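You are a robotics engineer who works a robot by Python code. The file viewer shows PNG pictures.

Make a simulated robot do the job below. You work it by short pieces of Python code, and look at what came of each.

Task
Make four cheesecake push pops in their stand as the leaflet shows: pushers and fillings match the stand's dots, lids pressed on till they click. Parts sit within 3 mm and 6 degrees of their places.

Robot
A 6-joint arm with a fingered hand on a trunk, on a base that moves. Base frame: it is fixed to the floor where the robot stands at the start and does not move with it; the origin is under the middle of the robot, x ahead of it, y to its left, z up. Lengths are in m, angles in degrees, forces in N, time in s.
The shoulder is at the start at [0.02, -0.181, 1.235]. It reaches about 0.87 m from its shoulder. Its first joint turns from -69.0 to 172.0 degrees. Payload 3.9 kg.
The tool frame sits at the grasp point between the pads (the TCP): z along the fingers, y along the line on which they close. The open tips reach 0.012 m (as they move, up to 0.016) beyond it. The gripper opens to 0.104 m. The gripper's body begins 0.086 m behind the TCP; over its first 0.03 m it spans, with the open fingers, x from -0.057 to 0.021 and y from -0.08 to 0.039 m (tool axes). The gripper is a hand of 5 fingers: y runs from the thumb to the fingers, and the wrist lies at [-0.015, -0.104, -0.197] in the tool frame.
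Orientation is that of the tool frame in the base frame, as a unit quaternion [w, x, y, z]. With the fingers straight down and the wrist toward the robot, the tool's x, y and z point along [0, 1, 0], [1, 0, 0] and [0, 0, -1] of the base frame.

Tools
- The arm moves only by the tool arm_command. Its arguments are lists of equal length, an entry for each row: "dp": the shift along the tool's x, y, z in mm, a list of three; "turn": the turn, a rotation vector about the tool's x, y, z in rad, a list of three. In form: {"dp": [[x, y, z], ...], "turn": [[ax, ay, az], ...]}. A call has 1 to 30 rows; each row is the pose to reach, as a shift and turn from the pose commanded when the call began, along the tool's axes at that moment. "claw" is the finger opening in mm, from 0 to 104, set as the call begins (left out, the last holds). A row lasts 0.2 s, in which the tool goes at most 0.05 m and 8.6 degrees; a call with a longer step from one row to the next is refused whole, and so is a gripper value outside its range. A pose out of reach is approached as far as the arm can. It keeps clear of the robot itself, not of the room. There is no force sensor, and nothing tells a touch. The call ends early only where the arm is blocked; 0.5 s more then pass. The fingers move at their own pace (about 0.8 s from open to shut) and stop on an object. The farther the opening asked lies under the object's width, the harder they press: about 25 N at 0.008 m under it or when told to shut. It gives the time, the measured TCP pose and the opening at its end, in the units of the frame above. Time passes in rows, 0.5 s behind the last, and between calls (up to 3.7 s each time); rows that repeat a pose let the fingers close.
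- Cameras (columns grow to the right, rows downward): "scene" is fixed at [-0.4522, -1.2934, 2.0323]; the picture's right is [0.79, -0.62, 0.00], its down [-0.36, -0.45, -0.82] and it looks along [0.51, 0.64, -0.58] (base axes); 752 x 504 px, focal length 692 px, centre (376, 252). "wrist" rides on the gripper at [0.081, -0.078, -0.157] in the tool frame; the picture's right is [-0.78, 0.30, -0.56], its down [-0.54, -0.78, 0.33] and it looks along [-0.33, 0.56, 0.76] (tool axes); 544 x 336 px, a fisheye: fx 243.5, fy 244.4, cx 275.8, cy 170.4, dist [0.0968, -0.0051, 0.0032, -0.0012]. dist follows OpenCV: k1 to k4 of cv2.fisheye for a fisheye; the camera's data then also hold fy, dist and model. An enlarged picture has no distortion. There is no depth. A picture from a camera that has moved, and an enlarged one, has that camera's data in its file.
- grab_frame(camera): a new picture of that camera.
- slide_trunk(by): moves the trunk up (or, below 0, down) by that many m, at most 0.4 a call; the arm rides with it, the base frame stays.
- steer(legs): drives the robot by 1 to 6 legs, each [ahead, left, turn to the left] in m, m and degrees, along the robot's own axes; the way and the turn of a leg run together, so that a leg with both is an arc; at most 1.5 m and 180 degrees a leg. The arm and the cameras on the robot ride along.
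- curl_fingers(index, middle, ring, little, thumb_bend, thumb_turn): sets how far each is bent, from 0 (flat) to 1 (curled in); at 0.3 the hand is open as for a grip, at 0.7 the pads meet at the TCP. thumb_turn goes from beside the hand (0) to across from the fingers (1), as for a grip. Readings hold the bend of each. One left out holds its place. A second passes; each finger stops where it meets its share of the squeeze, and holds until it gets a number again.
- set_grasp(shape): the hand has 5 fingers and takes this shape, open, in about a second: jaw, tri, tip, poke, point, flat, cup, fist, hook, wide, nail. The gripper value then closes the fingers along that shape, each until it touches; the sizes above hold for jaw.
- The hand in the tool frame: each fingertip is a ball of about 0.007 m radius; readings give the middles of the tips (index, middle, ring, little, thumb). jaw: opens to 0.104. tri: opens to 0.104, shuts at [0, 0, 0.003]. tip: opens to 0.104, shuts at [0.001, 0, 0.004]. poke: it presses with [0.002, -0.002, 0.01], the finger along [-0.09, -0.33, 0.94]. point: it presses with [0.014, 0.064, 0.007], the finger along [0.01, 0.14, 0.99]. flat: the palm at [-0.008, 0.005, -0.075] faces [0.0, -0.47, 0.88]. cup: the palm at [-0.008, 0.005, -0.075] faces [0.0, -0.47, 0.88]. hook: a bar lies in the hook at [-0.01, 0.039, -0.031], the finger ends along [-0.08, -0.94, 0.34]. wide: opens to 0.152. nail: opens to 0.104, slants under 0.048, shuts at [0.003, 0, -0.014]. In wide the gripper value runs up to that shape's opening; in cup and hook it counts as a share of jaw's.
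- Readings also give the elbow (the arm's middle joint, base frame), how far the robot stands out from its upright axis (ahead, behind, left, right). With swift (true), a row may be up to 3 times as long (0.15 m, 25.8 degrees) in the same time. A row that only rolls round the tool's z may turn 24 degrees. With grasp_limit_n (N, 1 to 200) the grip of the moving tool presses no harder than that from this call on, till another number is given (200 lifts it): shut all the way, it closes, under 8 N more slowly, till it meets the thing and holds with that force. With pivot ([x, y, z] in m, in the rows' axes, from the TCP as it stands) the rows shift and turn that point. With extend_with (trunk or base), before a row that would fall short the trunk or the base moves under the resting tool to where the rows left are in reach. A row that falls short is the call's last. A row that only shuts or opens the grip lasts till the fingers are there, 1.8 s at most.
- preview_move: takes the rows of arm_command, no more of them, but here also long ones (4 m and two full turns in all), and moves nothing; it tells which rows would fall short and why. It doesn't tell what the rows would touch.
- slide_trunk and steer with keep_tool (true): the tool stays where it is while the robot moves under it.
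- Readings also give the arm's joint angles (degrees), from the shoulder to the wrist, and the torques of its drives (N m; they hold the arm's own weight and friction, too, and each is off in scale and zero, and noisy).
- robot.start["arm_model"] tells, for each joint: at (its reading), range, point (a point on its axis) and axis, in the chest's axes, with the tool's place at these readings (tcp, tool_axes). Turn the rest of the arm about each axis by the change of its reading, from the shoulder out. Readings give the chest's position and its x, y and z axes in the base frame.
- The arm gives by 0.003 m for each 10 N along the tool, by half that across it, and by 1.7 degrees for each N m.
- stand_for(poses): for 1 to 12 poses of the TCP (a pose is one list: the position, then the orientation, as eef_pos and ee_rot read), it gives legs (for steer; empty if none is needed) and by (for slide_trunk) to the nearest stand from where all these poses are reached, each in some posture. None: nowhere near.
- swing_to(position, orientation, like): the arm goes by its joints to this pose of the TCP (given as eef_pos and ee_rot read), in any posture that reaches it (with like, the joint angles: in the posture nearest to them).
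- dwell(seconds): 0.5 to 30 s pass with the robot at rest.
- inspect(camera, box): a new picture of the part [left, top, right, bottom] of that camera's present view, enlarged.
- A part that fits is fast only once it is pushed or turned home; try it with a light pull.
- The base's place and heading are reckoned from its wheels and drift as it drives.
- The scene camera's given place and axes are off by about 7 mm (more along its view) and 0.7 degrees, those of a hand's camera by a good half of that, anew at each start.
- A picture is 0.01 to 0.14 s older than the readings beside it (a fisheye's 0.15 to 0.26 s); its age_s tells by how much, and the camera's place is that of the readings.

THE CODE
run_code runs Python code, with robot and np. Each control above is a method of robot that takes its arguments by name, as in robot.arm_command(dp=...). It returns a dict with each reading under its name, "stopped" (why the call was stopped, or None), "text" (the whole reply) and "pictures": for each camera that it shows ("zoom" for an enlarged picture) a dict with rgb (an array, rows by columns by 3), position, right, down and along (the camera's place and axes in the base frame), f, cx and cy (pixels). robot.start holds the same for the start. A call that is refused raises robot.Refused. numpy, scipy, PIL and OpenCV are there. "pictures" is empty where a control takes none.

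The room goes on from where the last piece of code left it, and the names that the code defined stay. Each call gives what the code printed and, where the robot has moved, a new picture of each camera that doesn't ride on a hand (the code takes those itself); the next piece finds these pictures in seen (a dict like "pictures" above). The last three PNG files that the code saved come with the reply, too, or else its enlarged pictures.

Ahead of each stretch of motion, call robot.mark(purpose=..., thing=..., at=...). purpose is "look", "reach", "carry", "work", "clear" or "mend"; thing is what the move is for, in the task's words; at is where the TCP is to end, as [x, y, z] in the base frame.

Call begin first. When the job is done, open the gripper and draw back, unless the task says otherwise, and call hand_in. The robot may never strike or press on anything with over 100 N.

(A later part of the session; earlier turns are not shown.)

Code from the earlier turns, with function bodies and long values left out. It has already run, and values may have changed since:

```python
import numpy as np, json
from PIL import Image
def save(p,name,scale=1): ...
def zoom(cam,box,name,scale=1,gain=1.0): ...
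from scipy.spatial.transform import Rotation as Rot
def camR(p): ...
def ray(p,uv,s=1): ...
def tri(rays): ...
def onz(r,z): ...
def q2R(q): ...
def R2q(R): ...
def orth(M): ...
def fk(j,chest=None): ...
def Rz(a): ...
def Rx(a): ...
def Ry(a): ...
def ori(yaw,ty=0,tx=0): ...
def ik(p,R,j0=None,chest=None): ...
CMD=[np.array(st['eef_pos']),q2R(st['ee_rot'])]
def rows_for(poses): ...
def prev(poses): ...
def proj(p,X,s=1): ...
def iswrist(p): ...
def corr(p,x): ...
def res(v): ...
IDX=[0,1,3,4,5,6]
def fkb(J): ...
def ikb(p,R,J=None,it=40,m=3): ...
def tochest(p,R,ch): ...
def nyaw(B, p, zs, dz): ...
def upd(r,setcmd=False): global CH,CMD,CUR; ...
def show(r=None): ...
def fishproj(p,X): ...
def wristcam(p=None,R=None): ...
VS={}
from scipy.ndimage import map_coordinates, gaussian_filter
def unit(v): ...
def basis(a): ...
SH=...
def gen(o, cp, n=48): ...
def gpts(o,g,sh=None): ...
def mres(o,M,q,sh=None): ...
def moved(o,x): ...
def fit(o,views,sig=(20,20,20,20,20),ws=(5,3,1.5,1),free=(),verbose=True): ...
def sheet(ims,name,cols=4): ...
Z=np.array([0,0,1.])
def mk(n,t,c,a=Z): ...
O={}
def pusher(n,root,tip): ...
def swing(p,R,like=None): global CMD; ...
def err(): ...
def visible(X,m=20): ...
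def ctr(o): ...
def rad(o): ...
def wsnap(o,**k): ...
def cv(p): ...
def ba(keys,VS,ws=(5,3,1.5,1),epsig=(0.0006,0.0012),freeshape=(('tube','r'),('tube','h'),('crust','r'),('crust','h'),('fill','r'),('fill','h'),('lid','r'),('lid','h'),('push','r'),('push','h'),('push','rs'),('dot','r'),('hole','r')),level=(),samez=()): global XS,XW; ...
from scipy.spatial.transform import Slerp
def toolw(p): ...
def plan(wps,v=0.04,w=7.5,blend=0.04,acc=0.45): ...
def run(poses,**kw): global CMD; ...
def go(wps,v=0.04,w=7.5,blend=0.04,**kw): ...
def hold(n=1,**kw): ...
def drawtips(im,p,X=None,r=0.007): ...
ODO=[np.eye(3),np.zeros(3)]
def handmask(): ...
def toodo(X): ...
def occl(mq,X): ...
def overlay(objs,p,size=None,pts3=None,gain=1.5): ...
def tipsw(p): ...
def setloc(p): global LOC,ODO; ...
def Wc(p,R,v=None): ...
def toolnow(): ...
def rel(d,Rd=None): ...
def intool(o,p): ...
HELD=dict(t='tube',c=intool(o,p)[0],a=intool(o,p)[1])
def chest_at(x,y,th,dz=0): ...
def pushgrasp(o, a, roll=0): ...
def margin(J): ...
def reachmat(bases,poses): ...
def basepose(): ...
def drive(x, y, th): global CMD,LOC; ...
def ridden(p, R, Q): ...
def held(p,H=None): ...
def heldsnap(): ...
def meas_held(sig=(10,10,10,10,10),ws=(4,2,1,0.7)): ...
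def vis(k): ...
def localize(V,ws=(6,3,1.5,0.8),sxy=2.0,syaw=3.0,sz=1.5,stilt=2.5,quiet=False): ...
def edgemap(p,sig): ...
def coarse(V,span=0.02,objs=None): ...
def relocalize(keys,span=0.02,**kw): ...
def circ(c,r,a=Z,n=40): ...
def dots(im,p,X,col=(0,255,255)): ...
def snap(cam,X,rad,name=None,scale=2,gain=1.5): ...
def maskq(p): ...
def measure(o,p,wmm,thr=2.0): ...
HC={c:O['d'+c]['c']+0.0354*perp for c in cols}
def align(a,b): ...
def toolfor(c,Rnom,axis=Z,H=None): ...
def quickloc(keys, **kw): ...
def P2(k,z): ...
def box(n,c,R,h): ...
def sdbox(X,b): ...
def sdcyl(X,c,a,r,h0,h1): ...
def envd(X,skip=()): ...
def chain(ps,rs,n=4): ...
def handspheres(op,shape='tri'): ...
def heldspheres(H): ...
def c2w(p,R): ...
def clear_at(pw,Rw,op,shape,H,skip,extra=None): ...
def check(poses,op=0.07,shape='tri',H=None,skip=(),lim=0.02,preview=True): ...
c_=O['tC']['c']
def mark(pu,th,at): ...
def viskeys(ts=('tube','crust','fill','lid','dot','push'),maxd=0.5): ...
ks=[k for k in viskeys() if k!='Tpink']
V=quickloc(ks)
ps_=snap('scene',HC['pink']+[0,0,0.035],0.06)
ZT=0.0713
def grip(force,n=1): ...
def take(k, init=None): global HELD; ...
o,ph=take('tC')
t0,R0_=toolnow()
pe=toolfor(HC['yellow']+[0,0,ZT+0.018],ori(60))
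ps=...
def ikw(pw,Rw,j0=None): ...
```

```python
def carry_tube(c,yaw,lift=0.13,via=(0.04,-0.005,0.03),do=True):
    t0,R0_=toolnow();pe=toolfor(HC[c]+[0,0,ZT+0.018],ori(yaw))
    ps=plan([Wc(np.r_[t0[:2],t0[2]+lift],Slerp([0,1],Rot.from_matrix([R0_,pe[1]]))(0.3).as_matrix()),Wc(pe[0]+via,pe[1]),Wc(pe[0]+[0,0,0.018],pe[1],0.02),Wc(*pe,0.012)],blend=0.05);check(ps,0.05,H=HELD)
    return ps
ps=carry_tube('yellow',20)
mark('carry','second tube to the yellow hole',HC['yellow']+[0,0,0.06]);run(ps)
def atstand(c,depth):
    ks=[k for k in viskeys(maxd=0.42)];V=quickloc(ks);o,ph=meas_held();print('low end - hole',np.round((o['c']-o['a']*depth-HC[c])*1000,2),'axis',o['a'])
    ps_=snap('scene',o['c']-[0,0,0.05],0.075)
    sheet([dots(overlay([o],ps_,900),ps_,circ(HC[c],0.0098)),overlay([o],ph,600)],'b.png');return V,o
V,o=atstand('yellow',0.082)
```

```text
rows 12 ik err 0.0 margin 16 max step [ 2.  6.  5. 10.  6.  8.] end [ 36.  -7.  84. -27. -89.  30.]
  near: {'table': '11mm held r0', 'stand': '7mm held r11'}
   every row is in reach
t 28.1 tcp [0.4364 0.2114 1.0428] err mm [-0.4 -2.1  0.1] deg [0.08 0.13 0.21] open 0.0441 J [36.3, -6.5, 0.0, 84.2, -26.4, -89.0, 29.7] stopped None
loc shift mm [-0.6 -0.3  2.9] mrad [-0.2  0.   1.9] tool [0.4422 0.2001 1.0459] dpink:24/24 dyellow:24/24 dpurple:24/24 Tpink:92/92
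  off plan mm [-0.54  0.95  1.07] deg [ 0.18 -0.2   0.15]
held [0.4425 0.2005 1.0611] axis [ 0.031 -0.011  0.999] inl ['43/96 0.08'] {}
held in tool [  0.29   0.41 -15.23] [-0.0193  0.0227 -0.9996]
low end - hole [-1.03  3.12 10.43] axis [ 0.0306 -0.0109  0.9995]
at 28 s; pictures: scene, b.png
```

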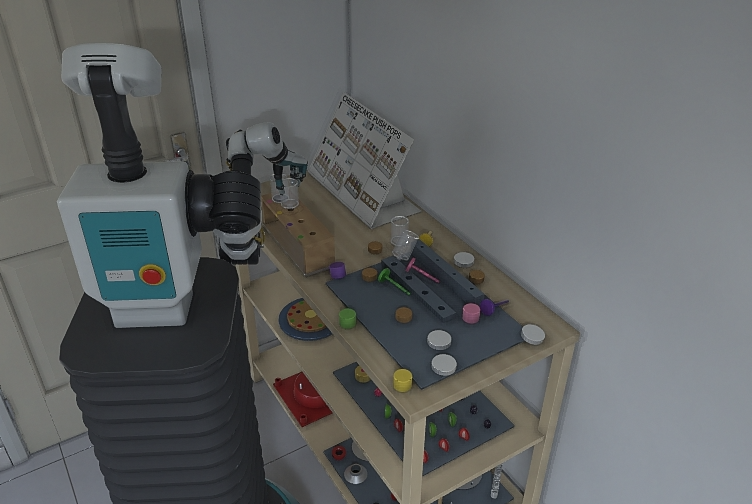

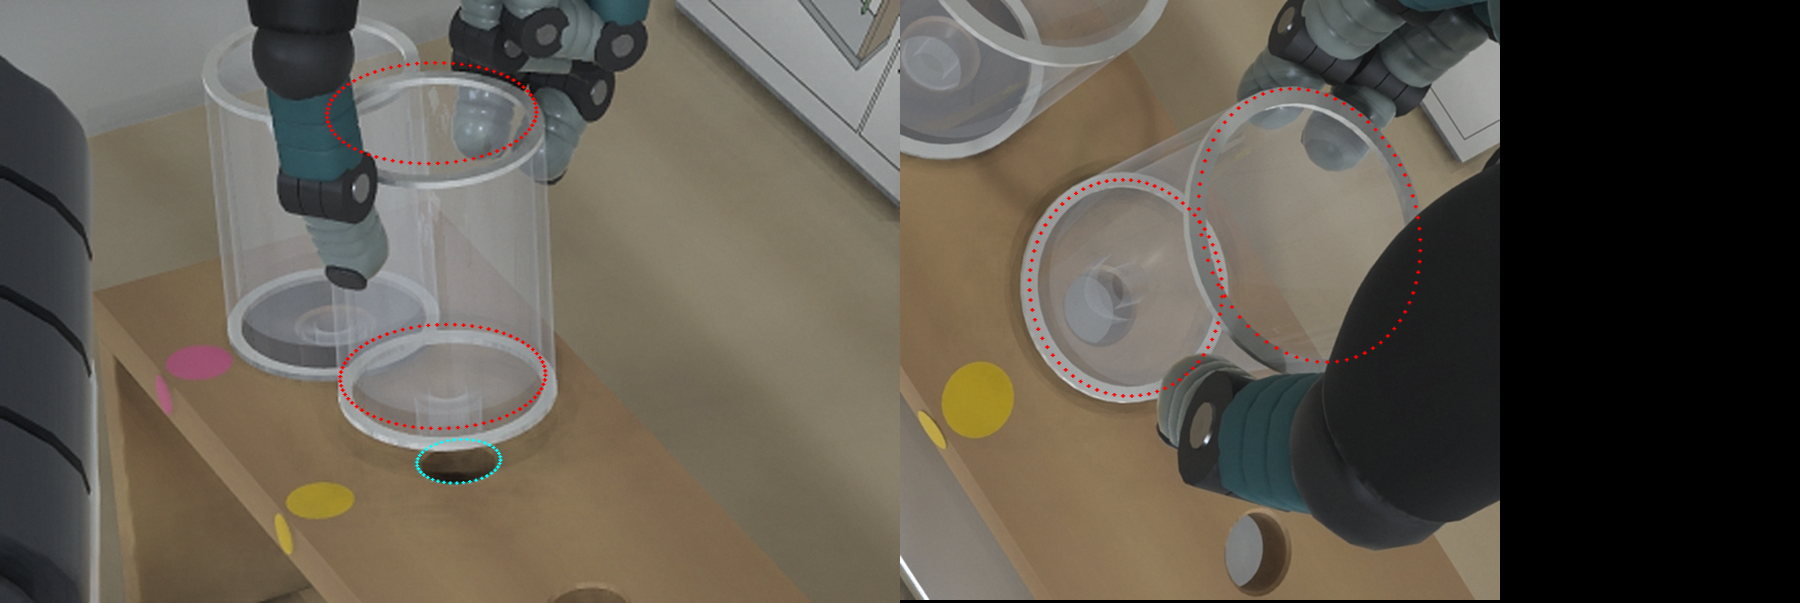

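```python
import inspect as _i
def _measure0(o,p,wmm,thr=2.0):
    q=cv(p);g=gen(o,np.array(q['position']))
    if not g: return None
    X=gpts(o,g);T=np.array([x[4] for x in g])
    uv=proj(q,X);t=proj(q,X+T*1e-4)-uv;sc=np.linalg.norm(t,axis=1);t/=sc[:,None];nr=np.c_[-t[:,1],t[:,0]]
    vd=unit(X-q['position']);b=unit(np.cross(vd,T));ppm=np.abs(((proj(q,X+b*1e-4)-uv)*nr).sum(1))/1e-4
    if 'f32' not in p: p['f32']=gaussian_filter(np.asarray(p['rgb'],np.float32),(0.8,0.8,0))
    im=p['f32'];H,W=im.shape[:2];out=[]
    if o['t']=='tube':
        U=np.array([x[3] for x in g]);HW=0.5*abs(((proj(q,X+U*SH['tube']['w'])-uv)*nr).sum(1))+0.5*abs(((proj(q,X+o['a']*0.0014)-uv)*nr).sum(1))
    for i in range(len(g)):
        w=max(wmm*1e-3*ppm[i],3);hw=HW[i] if g[i][5]=='ridge' else 0
        s=np.arange(-np.ceil(w+hw+3),np.ceil(w+hw+3)+.1,0.5)
        tt=np.linspace(-1,1,5)*min(0.0006*ppm[i],4)
        P=uv[i]+s[:,None,None]*nr[i]+tt[None,:,None]*t[i]-0.5
        if P[...,0].min()<0 or P[...,1].min()<0 or P[...,0].max()>W-1 or P[...,1].max()>H-1: continue
        pr=np.stack([map_coordinates(im[...,k],[P[...,1],P[...,0]],order=1).mean(1) for k in range(3)],1)
        gr=np.gradient(pr,0.5,axis=0);m=gr.mean(1,keepdims=True);mag=np.sqrt((m[:,0]**2)+4*((gr-m)**2).mean(1))
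        if g[i][5]=='ridge':
            k_=np.hanning(int(max(5,0.0009*ppm[i]*2))|1);k_/=k_.sum();l=np.convolve(m[:,0],k_,'same');mg=np.convolve(mag,k_,'same')
            up=np.interp(s-hw,s,l);dn=-np.interp(s+hw,s,l)
            score=1.2*np.sqrt(np.maximum(up,0)*np.maximum(dn,0))+1.0*np.sqrt(np.interp(s-hw,s,mg)*np.interp(s+hw,s,mg))
        else: score=mag
        ws=score*np.exp(-0.5*(s/w)**2)*(abs(s)<=w);k=ws.argmax()
        while 0<k<len(s)-1 and max(score[k-1],score[k+1])>score[k]: k+=1 if score[k+1]>score[k-1] else -1
        if score[k]<thr*min(1,4000/ppm[i])*0.6 or abs(s[k])>w or k in(0,len(s)-1): continue
        den=score[k-1]-2*score[k]+score[k+1];off=s[k]+(0.25*(score[k-1]-score[k+1])/den if den<0 else 0)
        out.append((g[i],uv[i]+off*nr[i],nr[i],ppm[i]))
    if not out: return None
    return dict(g=[x[0] for x in out],m=np.array([x[1] for x in out]),n=np.array([x[2] for x in out]),ppm=np.array([x[3] for x in out]),p=p,tot=len(g))
def meas_held(sig=(10,10,10,10,10),ws=(4,2,1,0.7),scene=False):
    p=heldsnap();o=held(p);vs=[p]+([snap('scene',ctr(o),rad(o)+0.02)] if scene else [])
    o=fit(o,vs,sig=sig,ws=ws);HELD['c'],HELD['a']=intool(o,p);print('held in tool',np.round(HELD['c']*1000,2),HELD['a']);return o,p
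def atstand(c,depth,scene=True,**kw):
    ks=[k for k in viskeys(maxd=0.42)];V=quickloc(ks);o,ph=meas_held(scene=scene,**kw);print('low end - hole',np.round((o['c']-o['a']*depth-HC[c])*1000,2),'axis',o['a'])
    ps_=snap('scene',o['c']-[0,0,0.05],0.075)
    sheet([dots(overlay([o],ps_,900),ps_,circ(HC[c],0.0098)),overlay([o],ph,600)],'b.png');return V,o
HELD['c'],HELD['a']=np.array([0,0,-0.012]),-Z
V,o=atstand('yellow',0.082)
h0=dict(HELD);meas_held();HELD=h0
```

```text
loc shift mm [-0.6 -0.2  2.9] mrad [-0.2 -0.1  2. ] tool [0.4421 0.2002 1.0459] dpink:24/24 dyellow:24/24 dpurple:24/24 Tpink:94/94
  off plan mm [-0.02  0.03  0.03] deg [ 0.   -0.01  0.01]
held [0.442  0.1997 1.0573] axis [ 0.011 -0.019  1.   ] inl ['33/96 0.47', '84/96 0.06'] {}
held in tool [ -0.39  -0.35 -11.34] [-0.0198  0.0019 -0.9998]
low end - hole [0.06 2.89 6.56] axis [ 0.0112 -0.0186  0.9998]
held [0.4418 0.1996 1.0595] axis [ 0.012 -0.021  1.   ] inl ['51/96 0.03'] {}
held in tool [ -0.37  -0.52 -13.58] [-0.0224  0.0017 -0.9997]
at 28 s; pictures: b.png
```

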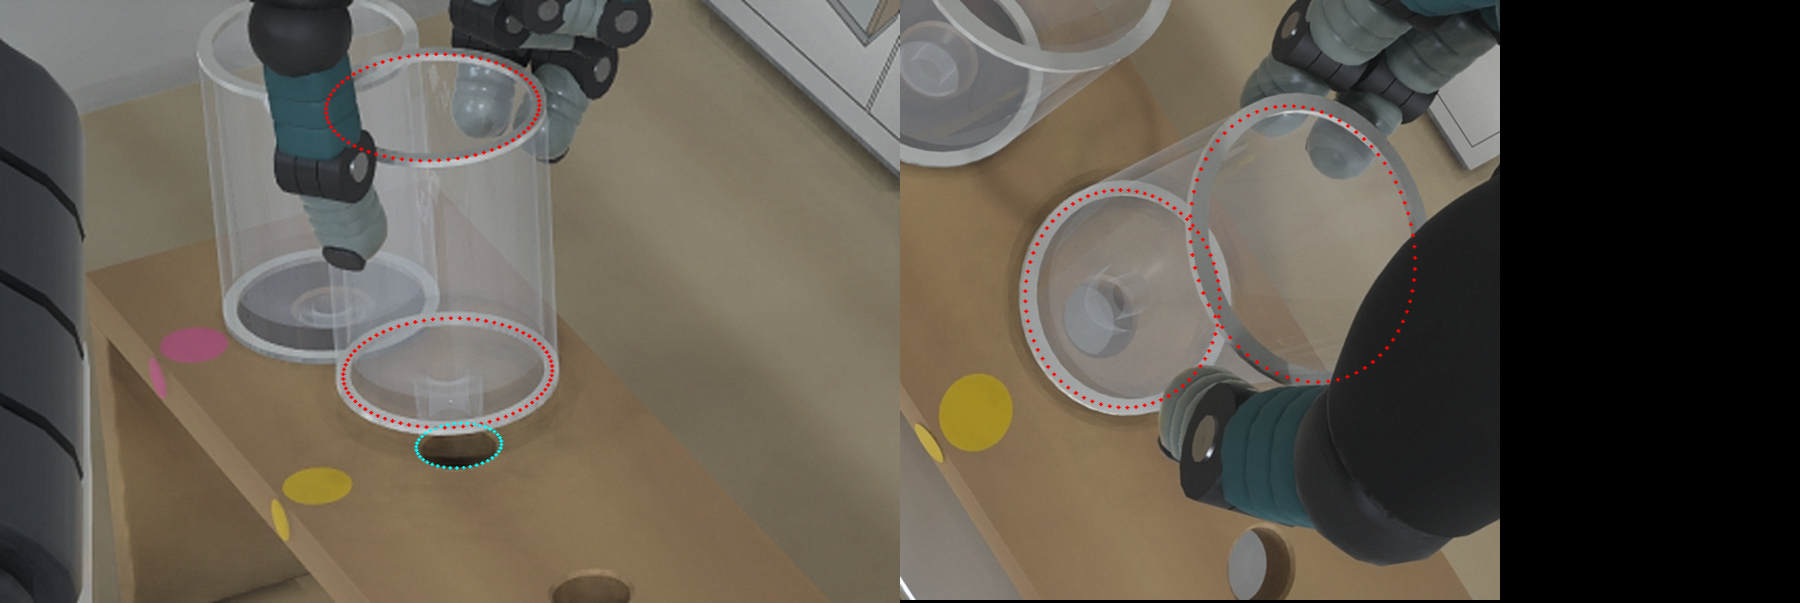

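```python
print(V['dpink']['age_s'])
upd(robot.dwell(seconds=0.5));err()
V,o=atstand('yellow',0.082)
h0=dict(HELD);meas_held();HELD=h0
```

```text
0.195
t 28.6 tcp [0.436  0.2116 1.0428] err mm [-0.8 -1.9  0.1] deg [0.08 0.13 0.21] open 0.0441 J [36.3, -6.5, 0.0, 84.2, -26.4, -89.0, 29.7] stopped None
loc shift mm [-0. -0.  1.] mrad [-0.1  0.2  0.8] tool [0.4418 0.2003 1.0439] dpink:24/24 dyellow:24/24 dpurple:24/24 Tpink:93/93
  off plan mm [-0.38  0.18 -2.04] deg [0.01 0.04 0.06]
held [0.4415 0.1998 1.0572] axis [ 0.013 -0.02   1.   ] inl ['53/96 0.05', '84/96 0.07'] {}
held in tool [ -0.41  -0.42 -13.33] [-0.0215  0.0025 -0.9998]
low end - hole [-0.52  3.14  6.51] axis [ 0.013  -0.02    0.9997]
held [0.4415 0.1998 1.0575] axis [ 0.013 -0.021  1.   ] inl ['51/96 0.02'] {}
held in tool [ -0.42  -0.5  -13.57] [-0.0226  0.0023 -0.9997]
at 29 s; pictures: scene, b.png
```

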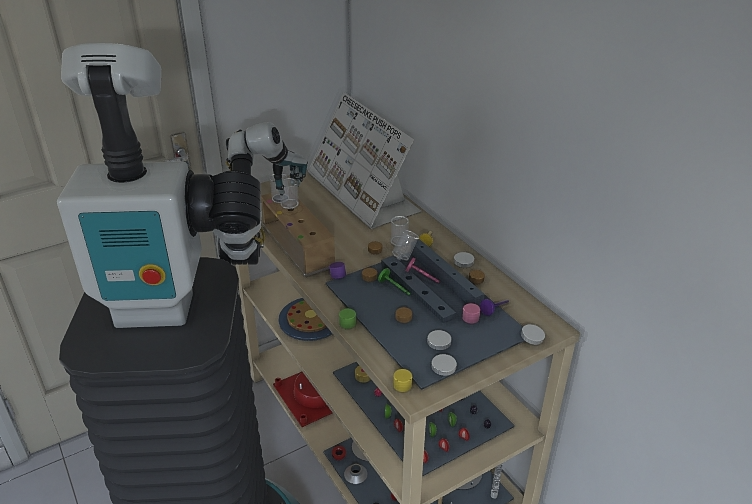

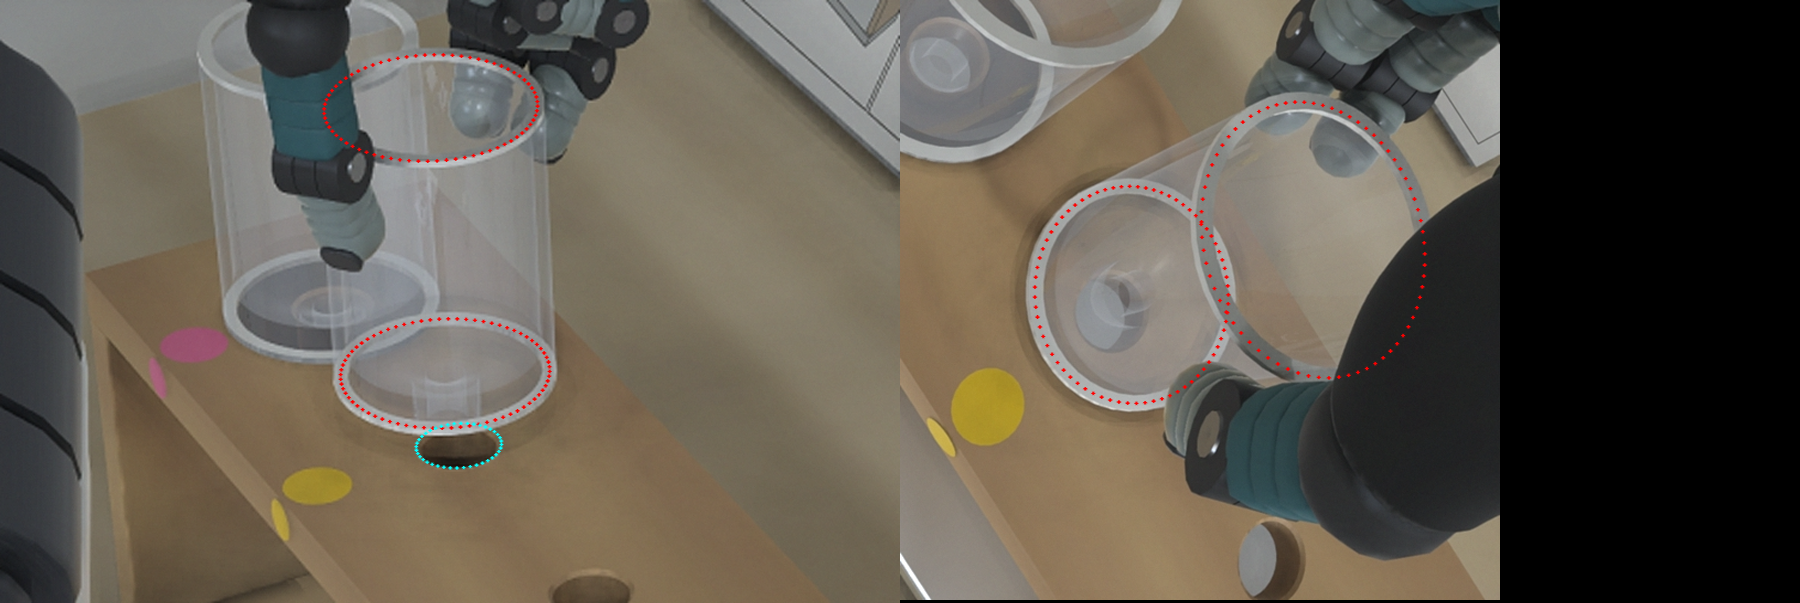

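```python
_plan0=plan
def plan(wps,v=0.04,w=7.5,blend=0.04,acc=0.45,settle=1):
    ps=_plan0(wps,v,w,blend,acc);return ps+[ps[-1]]*settle
def seat_tube(c):
    Rn=LOC['R']
    go([Wc(*toolfor(HC[c]+[0,0,ZT+0.014],Rn)),Wc(*toolfor(HC[c]+[0,0,ZT-0.0005],Rn))],v=0.007)
    V,o=atstand(c,ZT);return o
o=seat_tube('yellow')
```

```text
t 29.8 tcp [0.4349 0.2082 1.0244] err mm [-1.5 -3.5 -0.6] deg [0.06 0.43 0.3 ] open 0.044 J [34.7, -6.8, 0.0, 83.0, -27.8, -86.9, 30.1] stopped None
loc shift mm [ 1.2 -0.4  2.7] mrad [-0.3  0.  -0.8] tool [0.4414 0.1967 1.0274] dpink:24/24 dyellow:24/24 dpurple:24/24 Tpink:90/94
  off plan mm [ 0.04 -1.92  1.16] deg [-0.03  0.19  0.02]
held [0.4409 0.1967 1.0398] axis [ 0.002 -0.003  1.   ] inl ['40/96 0.32', '79/96 0.10'] {}
held in tool [  0.01  -0.5  -12.46] [-0.0246 -0.0006 -0.9997]
low end - hole [-0.24 -1.32 -0.22] axis [ 0.0016 -0.0035  1.    ]
at 30 s; pictures: scene, b.png
```

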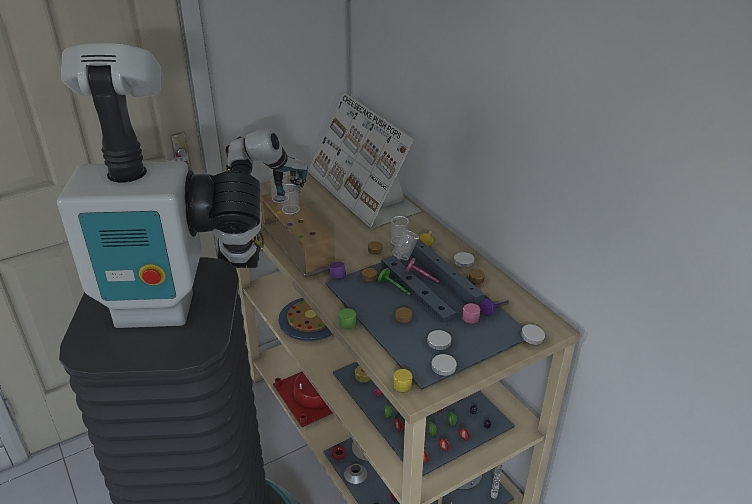

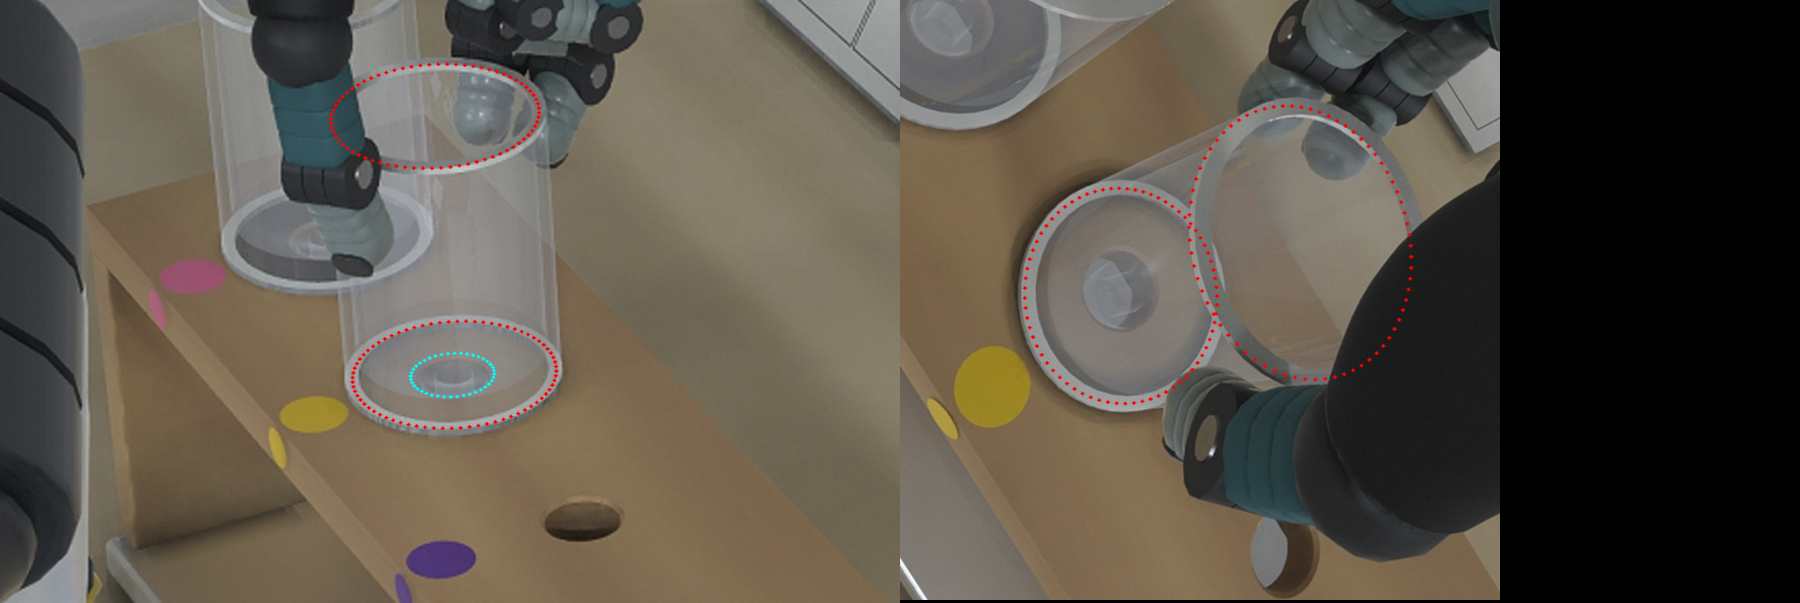

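```python
O['Tyellow']=dict(o,n='Tyellow')
def scan(pw,Rs,op,shape='tri',skip=(),lim=0.02):
    for nm,(p_,R) in Rs.items():
        d=clear_at(p_ if p_ is not None else pw,R,op,shape,None,skip);j,e=ikw(p_ if p_ is not None else pw,R)
        print(nm,np.round(j[IDX]).astype(int),round(e),{k:'%.0f %s'%(v[0]*1000,v[1]) for k,v in d.items() if v[0]<lim})
c_=O['tB']['c']
scan(c_-[0,0,0.010],{y:(None,ori(y)) for y in(-10,0,10,20,30,45)},0.066,skip=('tB',))
```

```text
-10 [ 36  26  53  -9 -68  55] 0 {}
0 [ 33  28  57  -2 -65  45] 0 {}
10 [ 31  30  60   5 -62  35] 0 {}
20 [ 30  32  61  14 -60  23] 0 {}
30 [ 30  35  62  23 -59  11] 0 {'tL': '16 thumb'}
45 [ 32  37  58  37 -58 -10] 0 {'tL': '5 thumb'}
at 30 s; pictures: none, as the robot has not moved
```

```python
t0,R0_=toolnow()
ps=plan([Wc(t0+[0,0,0.055],R0_),Wc(c_+[-0.02,0.02,0.11],ori(15)),Wc(c_+[0,0,0.03],ori(15),0.025)],settle=1);check(ps,0.066)
mark('reach','third tube',c_-[0,0,0.011])
run([tuple(CMD)]+ps,claw=66)
ks=[k for k in viskeys() if k[0]!='T'];print(ks)
V=quickloc(ks)
ps_=snap('scene',HC['yellow']+[0,0,0.035],0.06);O['Tyellow']=fit(O['Tyellow'],[ps_],sig=(1,1,0.5,1,1));print((O['Tyellow']['c']-HC['yellow'])*1000)
sheet([overlay([O['Tyellow'],O['Tpink']],ps_,900),drawtips(overlay([O['tB']],V['tB'],600),V['tB'])],'b.png')
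```

```text
rows 14 ik err 0.0 margin 16 max step [3. 6. 4. 6. 5. 2.] end [ 31.  33.  67.  11. -68.  29.]
  near: {'Tyellow': '7mm thumb r0'}
   every row is in reach
t 33.8 tcp [ 0.669  -0.0027  0.9718] err mm [-1.4 -1.1 -1.1] deg [0.15 0.03 0.29] open 0.0667 J [31.0, 33.0, 0.0, 67.1, 10.8, -67.9, 28.8] stopped None
['tB', 'tL', 'c3', 'c4', 'lA', 'py']
loc shift mm [-1.9 -0.1  1. ] mrad [-2.   0.8 -1.6] tool [ 0.6714 -0.0181  0.9729] tB:83/85 tL:77/77 c3:53/54 c4:34/36 lA:19/19 py:31/41
  off plan mm [-1.1   1.71 -2.38] deg [-0.06 -0.26 -0.03]
Tyellow [0.4407 0.1968 1.0398] axis [-0.     0.001  1.   ] inl ['84/96 0.05'] {}
[-0.3416 -1.5099 71.0883]
at 34 s; pictures: scene, b.png
```

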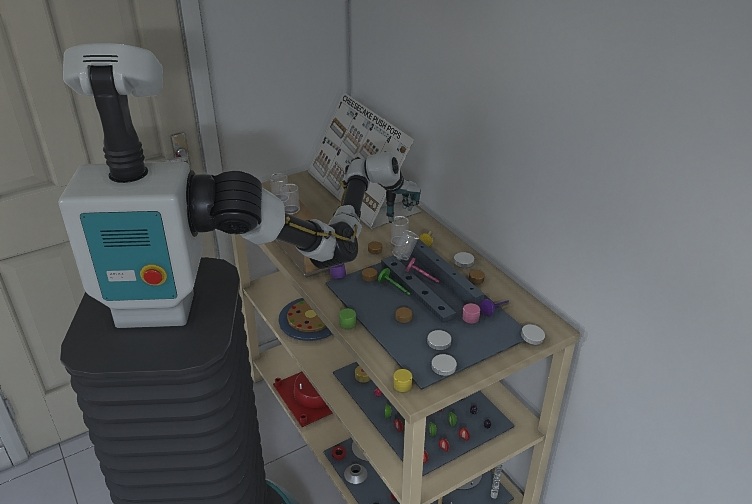

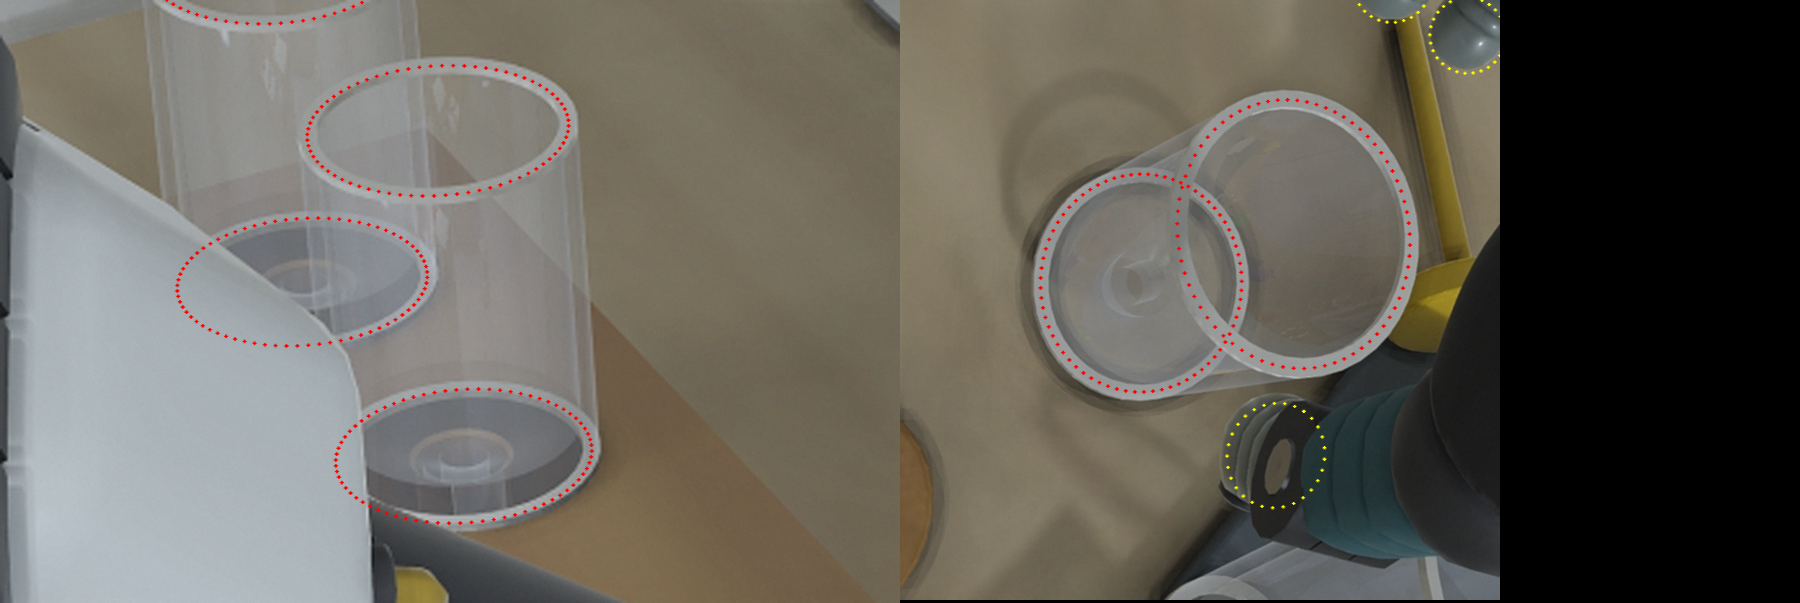

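```python
VS['py'].append(V['py']);VS['tL'].append(V['tL'])
ps=plan([Wc(c_-[0,0,0.011],ori(15))],v=0.022,settle=0);check(ps,0.066);run(ps)
grip(6);o,ph=take('tB')
assert CUR['opening']>0.04 and abs(HELD['c'][:2]).max()<0.004
ps=carry_tube('purple',20);ps.append(ps[-1])
mark('carry','third tube to the purple hole',HC['purple']+[0,0,0.06]);run(ps)
V,o=atstand('purple',0.082)
for k in('Tyellow','Tpink'):
    if k in V: O[k]=fit(O[k],[V[k],snap('scene',ctr(O[k]),0.06)],sig=(2,2,1,1,1));print((O[k]['c']-HC[k[1:]])*1000)
```

```text
rows 3 ik err 0.0 margin 41 max step [0. 1. 3. 0. 3. 0.] end [ 31.  31.  61.  10. -62.  29.]
  near: {'tB': '7mm thumb r2'}
   every row is in reach
t 34.7 tcp [ 0.6717 -0.0058  0.9331] err mm [ 0.1 -2.5 -1.2] deg [-0.01  0.    0.33] open 0.0667 J [30.7, 31.3, 0.0, 60.8, 9.7, -61.5, 28.3] stopped None
t 36.5 tcp [ 0.6719 -0.0061  0.9332] err mm [ 0.3 -2.8 -1.1] deg [-0.01  0.    0.26] open 0.0439 J [30.7, 31.3, 0.0, 60.8, 9.7, -61.5, 28.4] stopped None
tips [[8.5, 27.7, 3.4], [-8.9, 28.3, 3.9], [-0.1, -32.3, 2.4]]
held [ 0.6735 -0.0207  0.9441] axis [0.001 0.013 1.   ] inl ['55/96 0.06'] {}
held in tool [  0.7   -0.19 -11.15] [ 0.0124  0.0071 -0.9999]
rows 15 ik err 0.0 margin 16 max step [2. 7. 6. 6. 6. 2.] end [ 27.  -2. 102. -22. -96.  27.]
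  near: {'table': '11mm held r0', 'stand': '7mm held r13', 'Tyellow': '19mm held r12'}
   every row is in reach
t 39.9 tcp [0.4265 0.1344 1.0464] err mm [-0.6 -5.2 -0.5] deg [0.11 0.05 0.26] open 0.0436 J [26.4, -1.9, 0.0, 102.7, -21.9, -95.9, 26.4] stopped None
loc shift mm [0.4 1.5 1.4] mrad [-1.6  0.2  1.4] tool [0.4306 0.1251 1.0467] fv:13/23 dpink:24/24 dyellow:24/24 dpurple:24/24 dgreen:24/24 Tpink:95/96 Tyellow:95/95
  off plan mm [ 0.37 -1.7  -0.19] deg [-0.11 -0.11 -0.18]
held [0.4297 0.1249 1.0574] axis [-0.    -0.019  1.   ] inl ['54/96 0.13', '82/96 0.08'] {}
held in tool [  0.27  -0.79 -10.7 ] [-0.0083  0.0013 -1.    ]
low end - hole [-0.03 -0.68  6.66] axis [-0.0004 -0.0195  0.9998]
Tyellow [0.4407 0.1969 1.0398] axis [-0.001  0.001  1.   ] inl ['95/96 0.05', '73/96 0.05'] {}
[-0.3132 -1.4562 71.0377]
Tpink [0.4517 0.2691 1.0397] axis [-0.001  0.001  1.   ] inl ['96/96 0.04', '80/96 0.07'] {}
[-0.5535 -0.2884 70.9975]
at 40 s; pictures: scene, b.png
```

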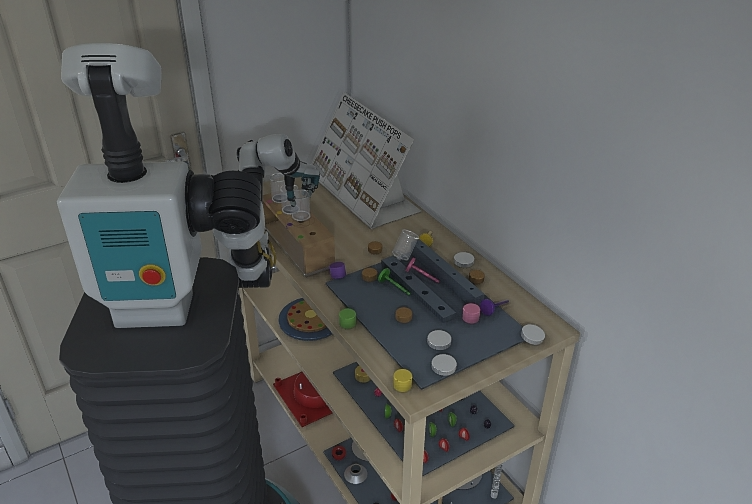

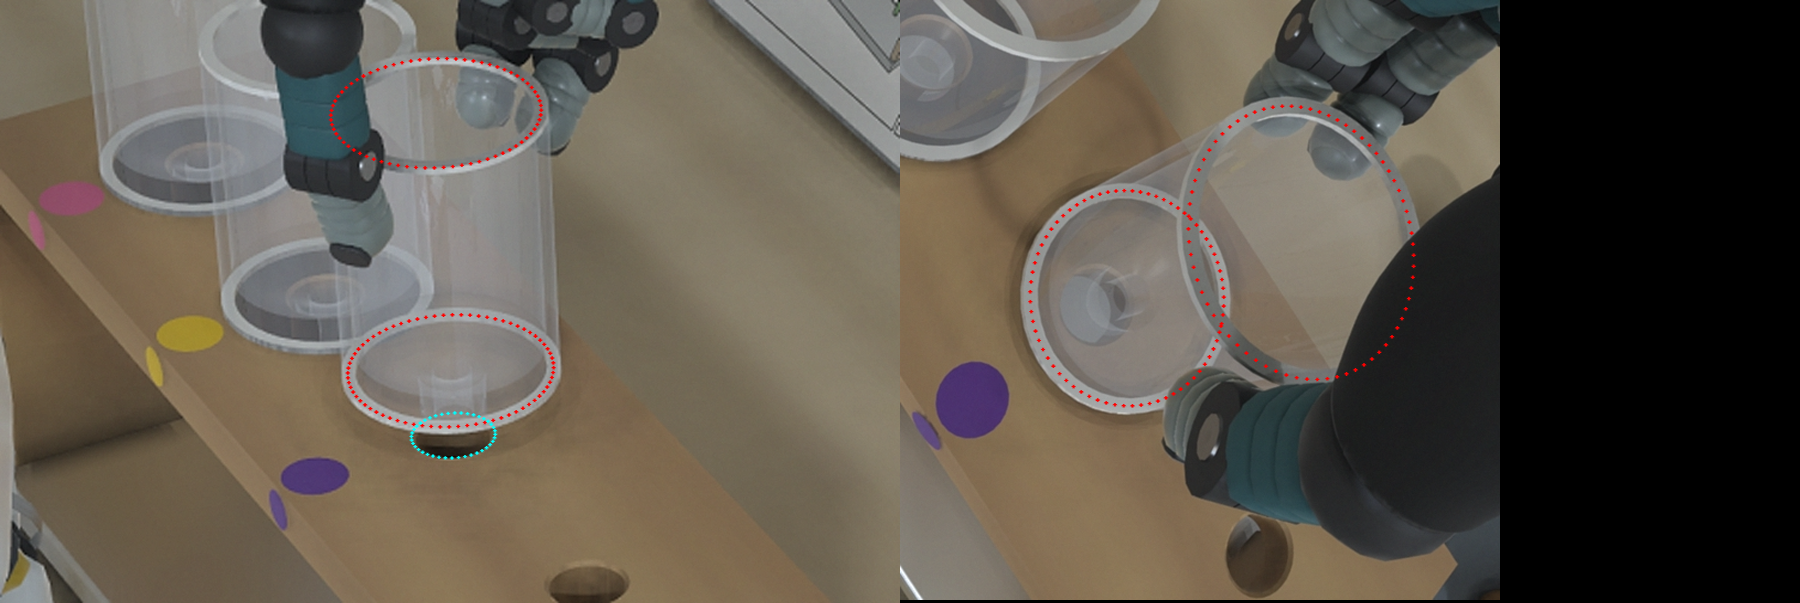

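```python
ZT=0.0710
o=seat_tube('purple');O['Tpurple']=dict(o,n='Tpurple')
O['tL']=fit(O['tL'],VS['tL'],ws=(1.5,1));L=O['tL']
def tubegrasp(o,yaw,frac,depth=0.012):
    R=align(Z,unit(Z*(1-frac)+o['a']*frac))@ori(yaw);return o['c']-o['a']*(depth+0.004)-R@[0,0,0.004],R
scan(None,{(y,f):tubegrasp(L,y,f) for y in(0,20,40,60,82) for f in(1,0.5)},0.066,skip=('tL',))
```

```text
t 41.0 tcp [0.428  0.1394 1.0285] err mm [ 0.9 -2.2 -0.2] deg [0.21 0.18 0.09] open 0.0436 J [25.6, -2.3, 0.0, 100.2, -22.6, -93.6, 27.1] stopped None
loc shift mm [-0.6  0.3  2.1] mrad [-1.8 -0.1 -1.6] tool [0.4316 0.1274 1.0316] fv:7/17 dpink:24/24 dyellow:24/24 dpurple:24/24 dgreen:24/24 Tpink:96/96 Tyellow:93/94
  off plan mm [0.97 0.27 3.08] deg [ 0.21  0.18 -0.06]
held [0.4298 0.1277 1.0406] axis [-0.018  0.002  1.   ] inl ['41/96 0.13', '65/96 0.18'] {}
held in tool [ 0.81 -1.61 -8.99] [ 0.0043 -0.0161 -0.9999]
low end - hole [1.29 0.29 0.89] axis [-0.0175  0.0023  0.9998]
tL [ 0.6497 -0.0917  0.9465] axis [ 0.463 -0.063  0.884] inl ['95/96 0.08', '95/96 0.06', '96/96 0.08', '85/96 0.27', '96/96 0.04', '77/96 0.07'] {}
(0, 1) [ 43  38  42  25 -82  29] 0 {'highbar': '-3 middle', 'py': '17 index'}
(0, 0.5) [ 26  39  66  21 -78  41] 0 {'highbar': '6 middle'}
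(20, 1) [ 42  42  42  40 -78   8] 0 {'highbar': '-3 middle', 'py': '17 middle'}
(20, 0.5) [ 22  44  68  38 -70  22] 0 {'highbar': '6 middle'}
(40, 1) [ 55  43  20  49 -74 -24] 3 {'highbar': '8 middle'}
(40, 0.5) [ 24  47  63  54 -68  -4] 0 {'highbar': '13 middle'}
(60, 1) [ 53  45  21  60 -78 -43] 22 {'highbar': '19 middle'}
(60, 0.5) [ 35  47  46  65 -73 -36] 0 {}
(82, 1) [ 52  46  22  68 -84 -63] 47 {}
(82, 0.5) [ 53  45  22  64 -80 -69] 16 {}
at 41 s; pictures: scene, b.png
```

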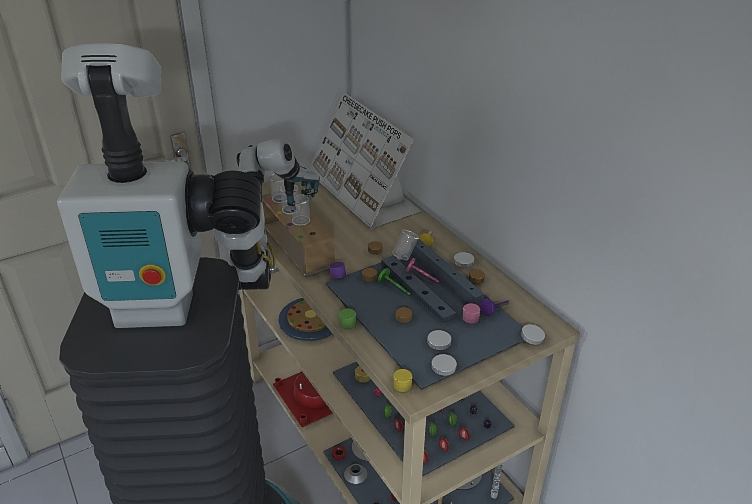

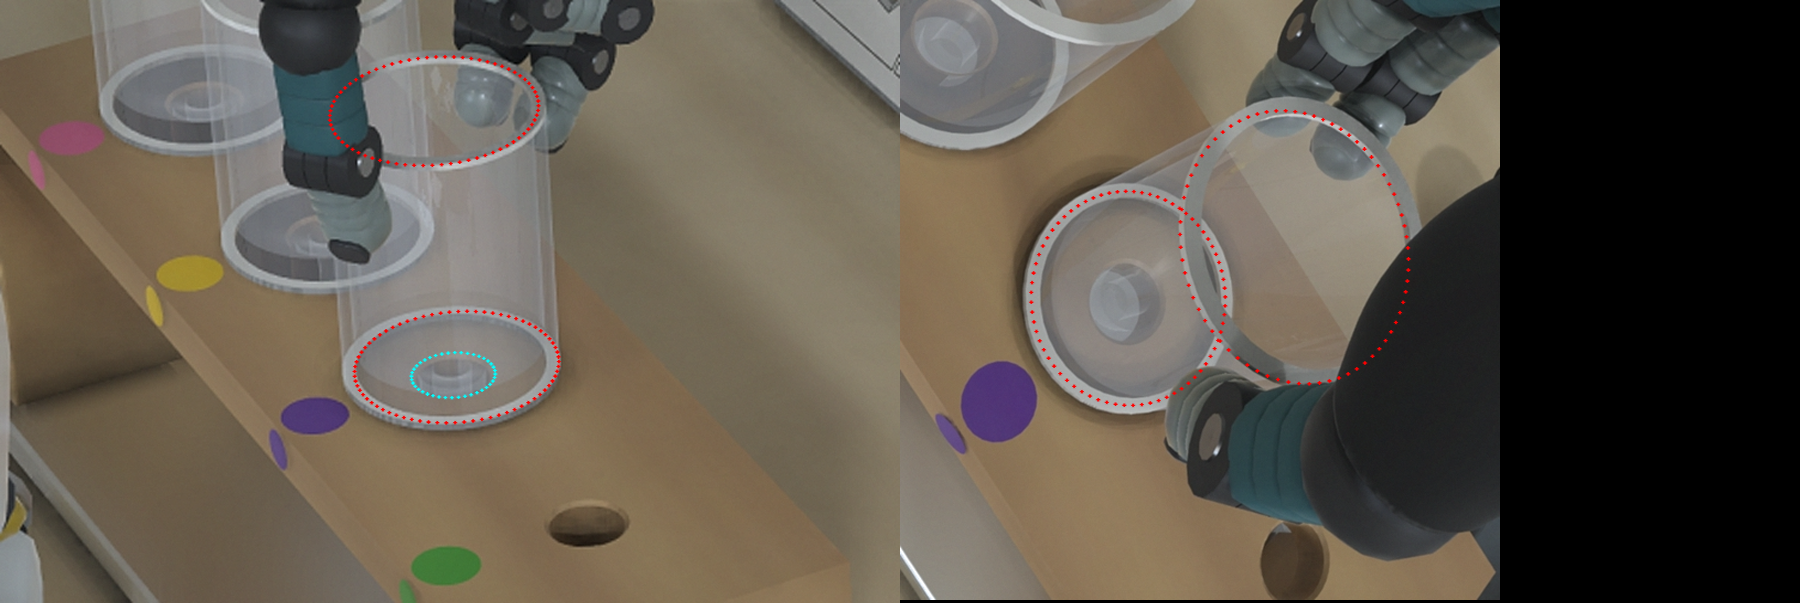

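```python
O['Tpurple']=mk('Tpurple','tube',HC['purple']+[0,0,ZT])
gp,gR=tubegrasp(L,40,0.78,0.011);scan(None,{'g':(gp,gR)},0.064,skip=('tL',))
t0,R0_=toolnow();hov=gp+L['a']*0.04
ps=plan([Wc(t0+[0,0,0.05],R0_),Wc(hov+[-0.03,0.03,0.085],Slerp([0,1],Rot.from_matrix([R0_,gR]))(0.7).as_matrix()),Wc(hov,gR,0.025)],settle=2);check(ps,0.064)
mark('reach','fourth tube',gp)
run([tuple(CMD)]+ps,claw=65)
ks=[k for k in viskeys() if k[0]!='T'];print(ks)
V=quickloc(ks)
ps_=snap('scene',HC['purple']+[0,0,0.035],0.06);O['Tpurple']=fit(O['Tpurple'],[ps_],sig=(1,1,0.3,0.5,0.5));print((O['Tpurple']['c']-HC['purple'])*1000)
sheet([overlay([O['Tyellow'],O['Tpurple']],ps_,900),drawtips(overlay([O['tL']],V['tL'],600),V['tL'])],'b.png')
```

```text
g [ 36  45  46  55 -74 -12] 0 {'highbar': '10 middle'}
rows 15 ik err 0.0 margin 12 max step [ 6. 10. 12. 13.  5.  9.] end [ 45.  46.  39.  51. -77. -15.]
  near: {'tL': '19mm thumb r12', 'Tpurple': '4mm thumb r0'}
   every row is in reach
t 45.8 tcp [ 0.6623 -0.0775  0.9688] err mm [ 0.6 -1.9 -0.7] deg [-0.14  0.36  0.31] open 0.0663 J [44.9, 45.5, 0.0, 40.7, 51.2, -77.7, -14.7] stopped None
['tL', 'c2', 'c3', 'fv']
loc shift mm [ 1.9 -0.5  0.6] mrad [0.4 0.6 2.3] tool [ 0.6631 -0.0916  0.9693] tL:83/85 c2:53/54 c3:53/54 fv:47/61
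  off plan mm [ 0.32  1.86 -3.1 ] deg [-0.1   0.01  0.12]
Tpurple [0.4297 0.1276 1.0398] axis [ 0.002 -0.001  1.   ] inl ['28/96 0.10'] {}
[-0.0997  0.3618 71.0775]
at 46 s; pictures: scene, b.png
```

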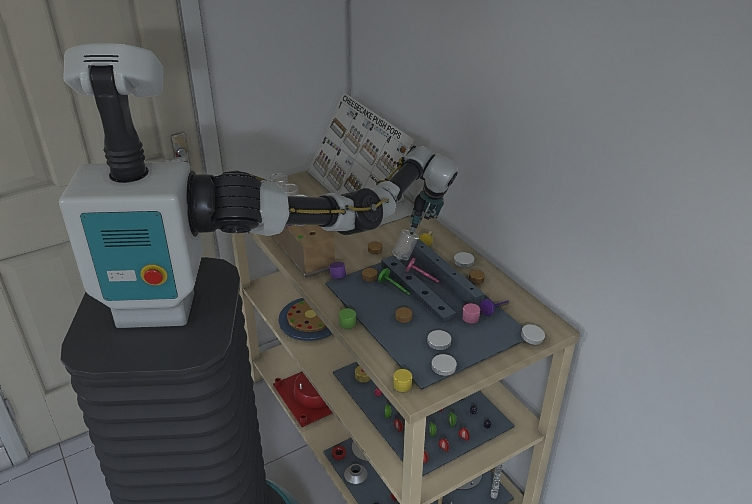

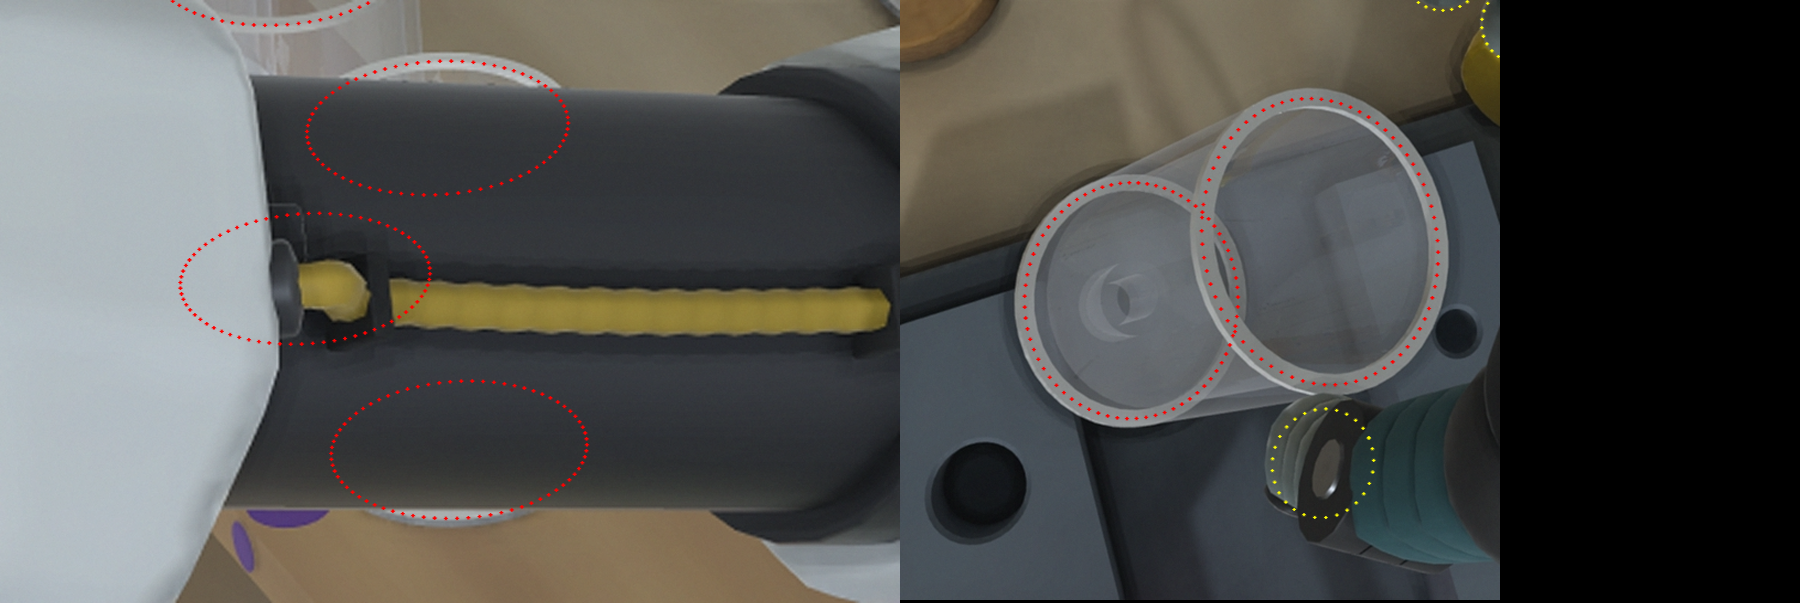

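```python
ps=plan([Wc(gp,gR)],v=0.02,settle=0);check(ps,0.065);run(ps)
grip(6);o,ph=take('tL')
sheet([overlay([o],snap('scene',ctr(o),0.08),900),drawtips(overlay([o],ph,600),ph)],'b.png')
t0,R0_=toolnow();pe=toolfor(HC['green']+[0,0,ZT+0.018],ori(22));sl=Slerp([0,1],Rot.from_matrix([R0_,pe[1]]))
ps=plan([Wc(t0+[0.005,0,0.055],R0_),Wc(t0+[-0.05,0.02,0.15],sl(0.5).as_matrix()),Wc(pe[0]+[0.035,-0.01,0.025],pe[1]),Wc(pe[0]+[0,0,0.016],pe[1],0.02),Wc(*pe,0.012)],blend=0.05,settle=2);check(ps,0.05,H=HELD)
```

```text
rows 3 ik err 0.0 margin 21 max step [4. 0. 4. 2. 1. 2.] end [ 35.  46.  49.  55. -75. -10.]
  near: {'highbar': '10mm middle r2', 'tL': '5mm thumb r1'}
   every row is in reach
t 47.6 tcp [ 0.6425 -0.0775  0.9348] err mm [-0.3 -2.3 -2.4] deg [-0.11  0.42  0.3 ] open 0.0663 J [35.5, 45.6, 0.0, 48.4, 55.1, -74.8, -10.9] stopped None
t 49.0 tcp [ 0.6438 -0.0779  0.9356] err mm [ 1.  -2.7 -1.6] deg [-0.11  0.42  0.3 ] open 0.0445 J [35.5, 45.7, 0.0, 48.4, 55.2, -74.8, -10.9] stopped None
tips [[8.6, 24.6, 4.7], [-8.6, 26.4, 3.9], [0.3, -34.2, 2.6]]
held [ 0.6504 -0.097   0.9452] axis [ 0.45  -0.127  0.884] inl ['55/96 0.02'] {}
held in tool [ -4.46  -2.77 -10.44] [-0.1194  0.0178 -0.9927]
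rows 16 ik err 0.0 margin 10 max step [10. 13. 18. 16.  8. 14.] end [  20.   -0.  113.  -25. -101.   19.]
  near: {'table': '19mm held r0', 'mat': '11mm held r0', 'lowbar': '11mm held r0', 'highbar': '5mm held r0', 'stand': '7mm held r13', 'Tpurple': '18mm index r13'}
   every row is in reach
at 49 s; pictures: scene, b.png
```

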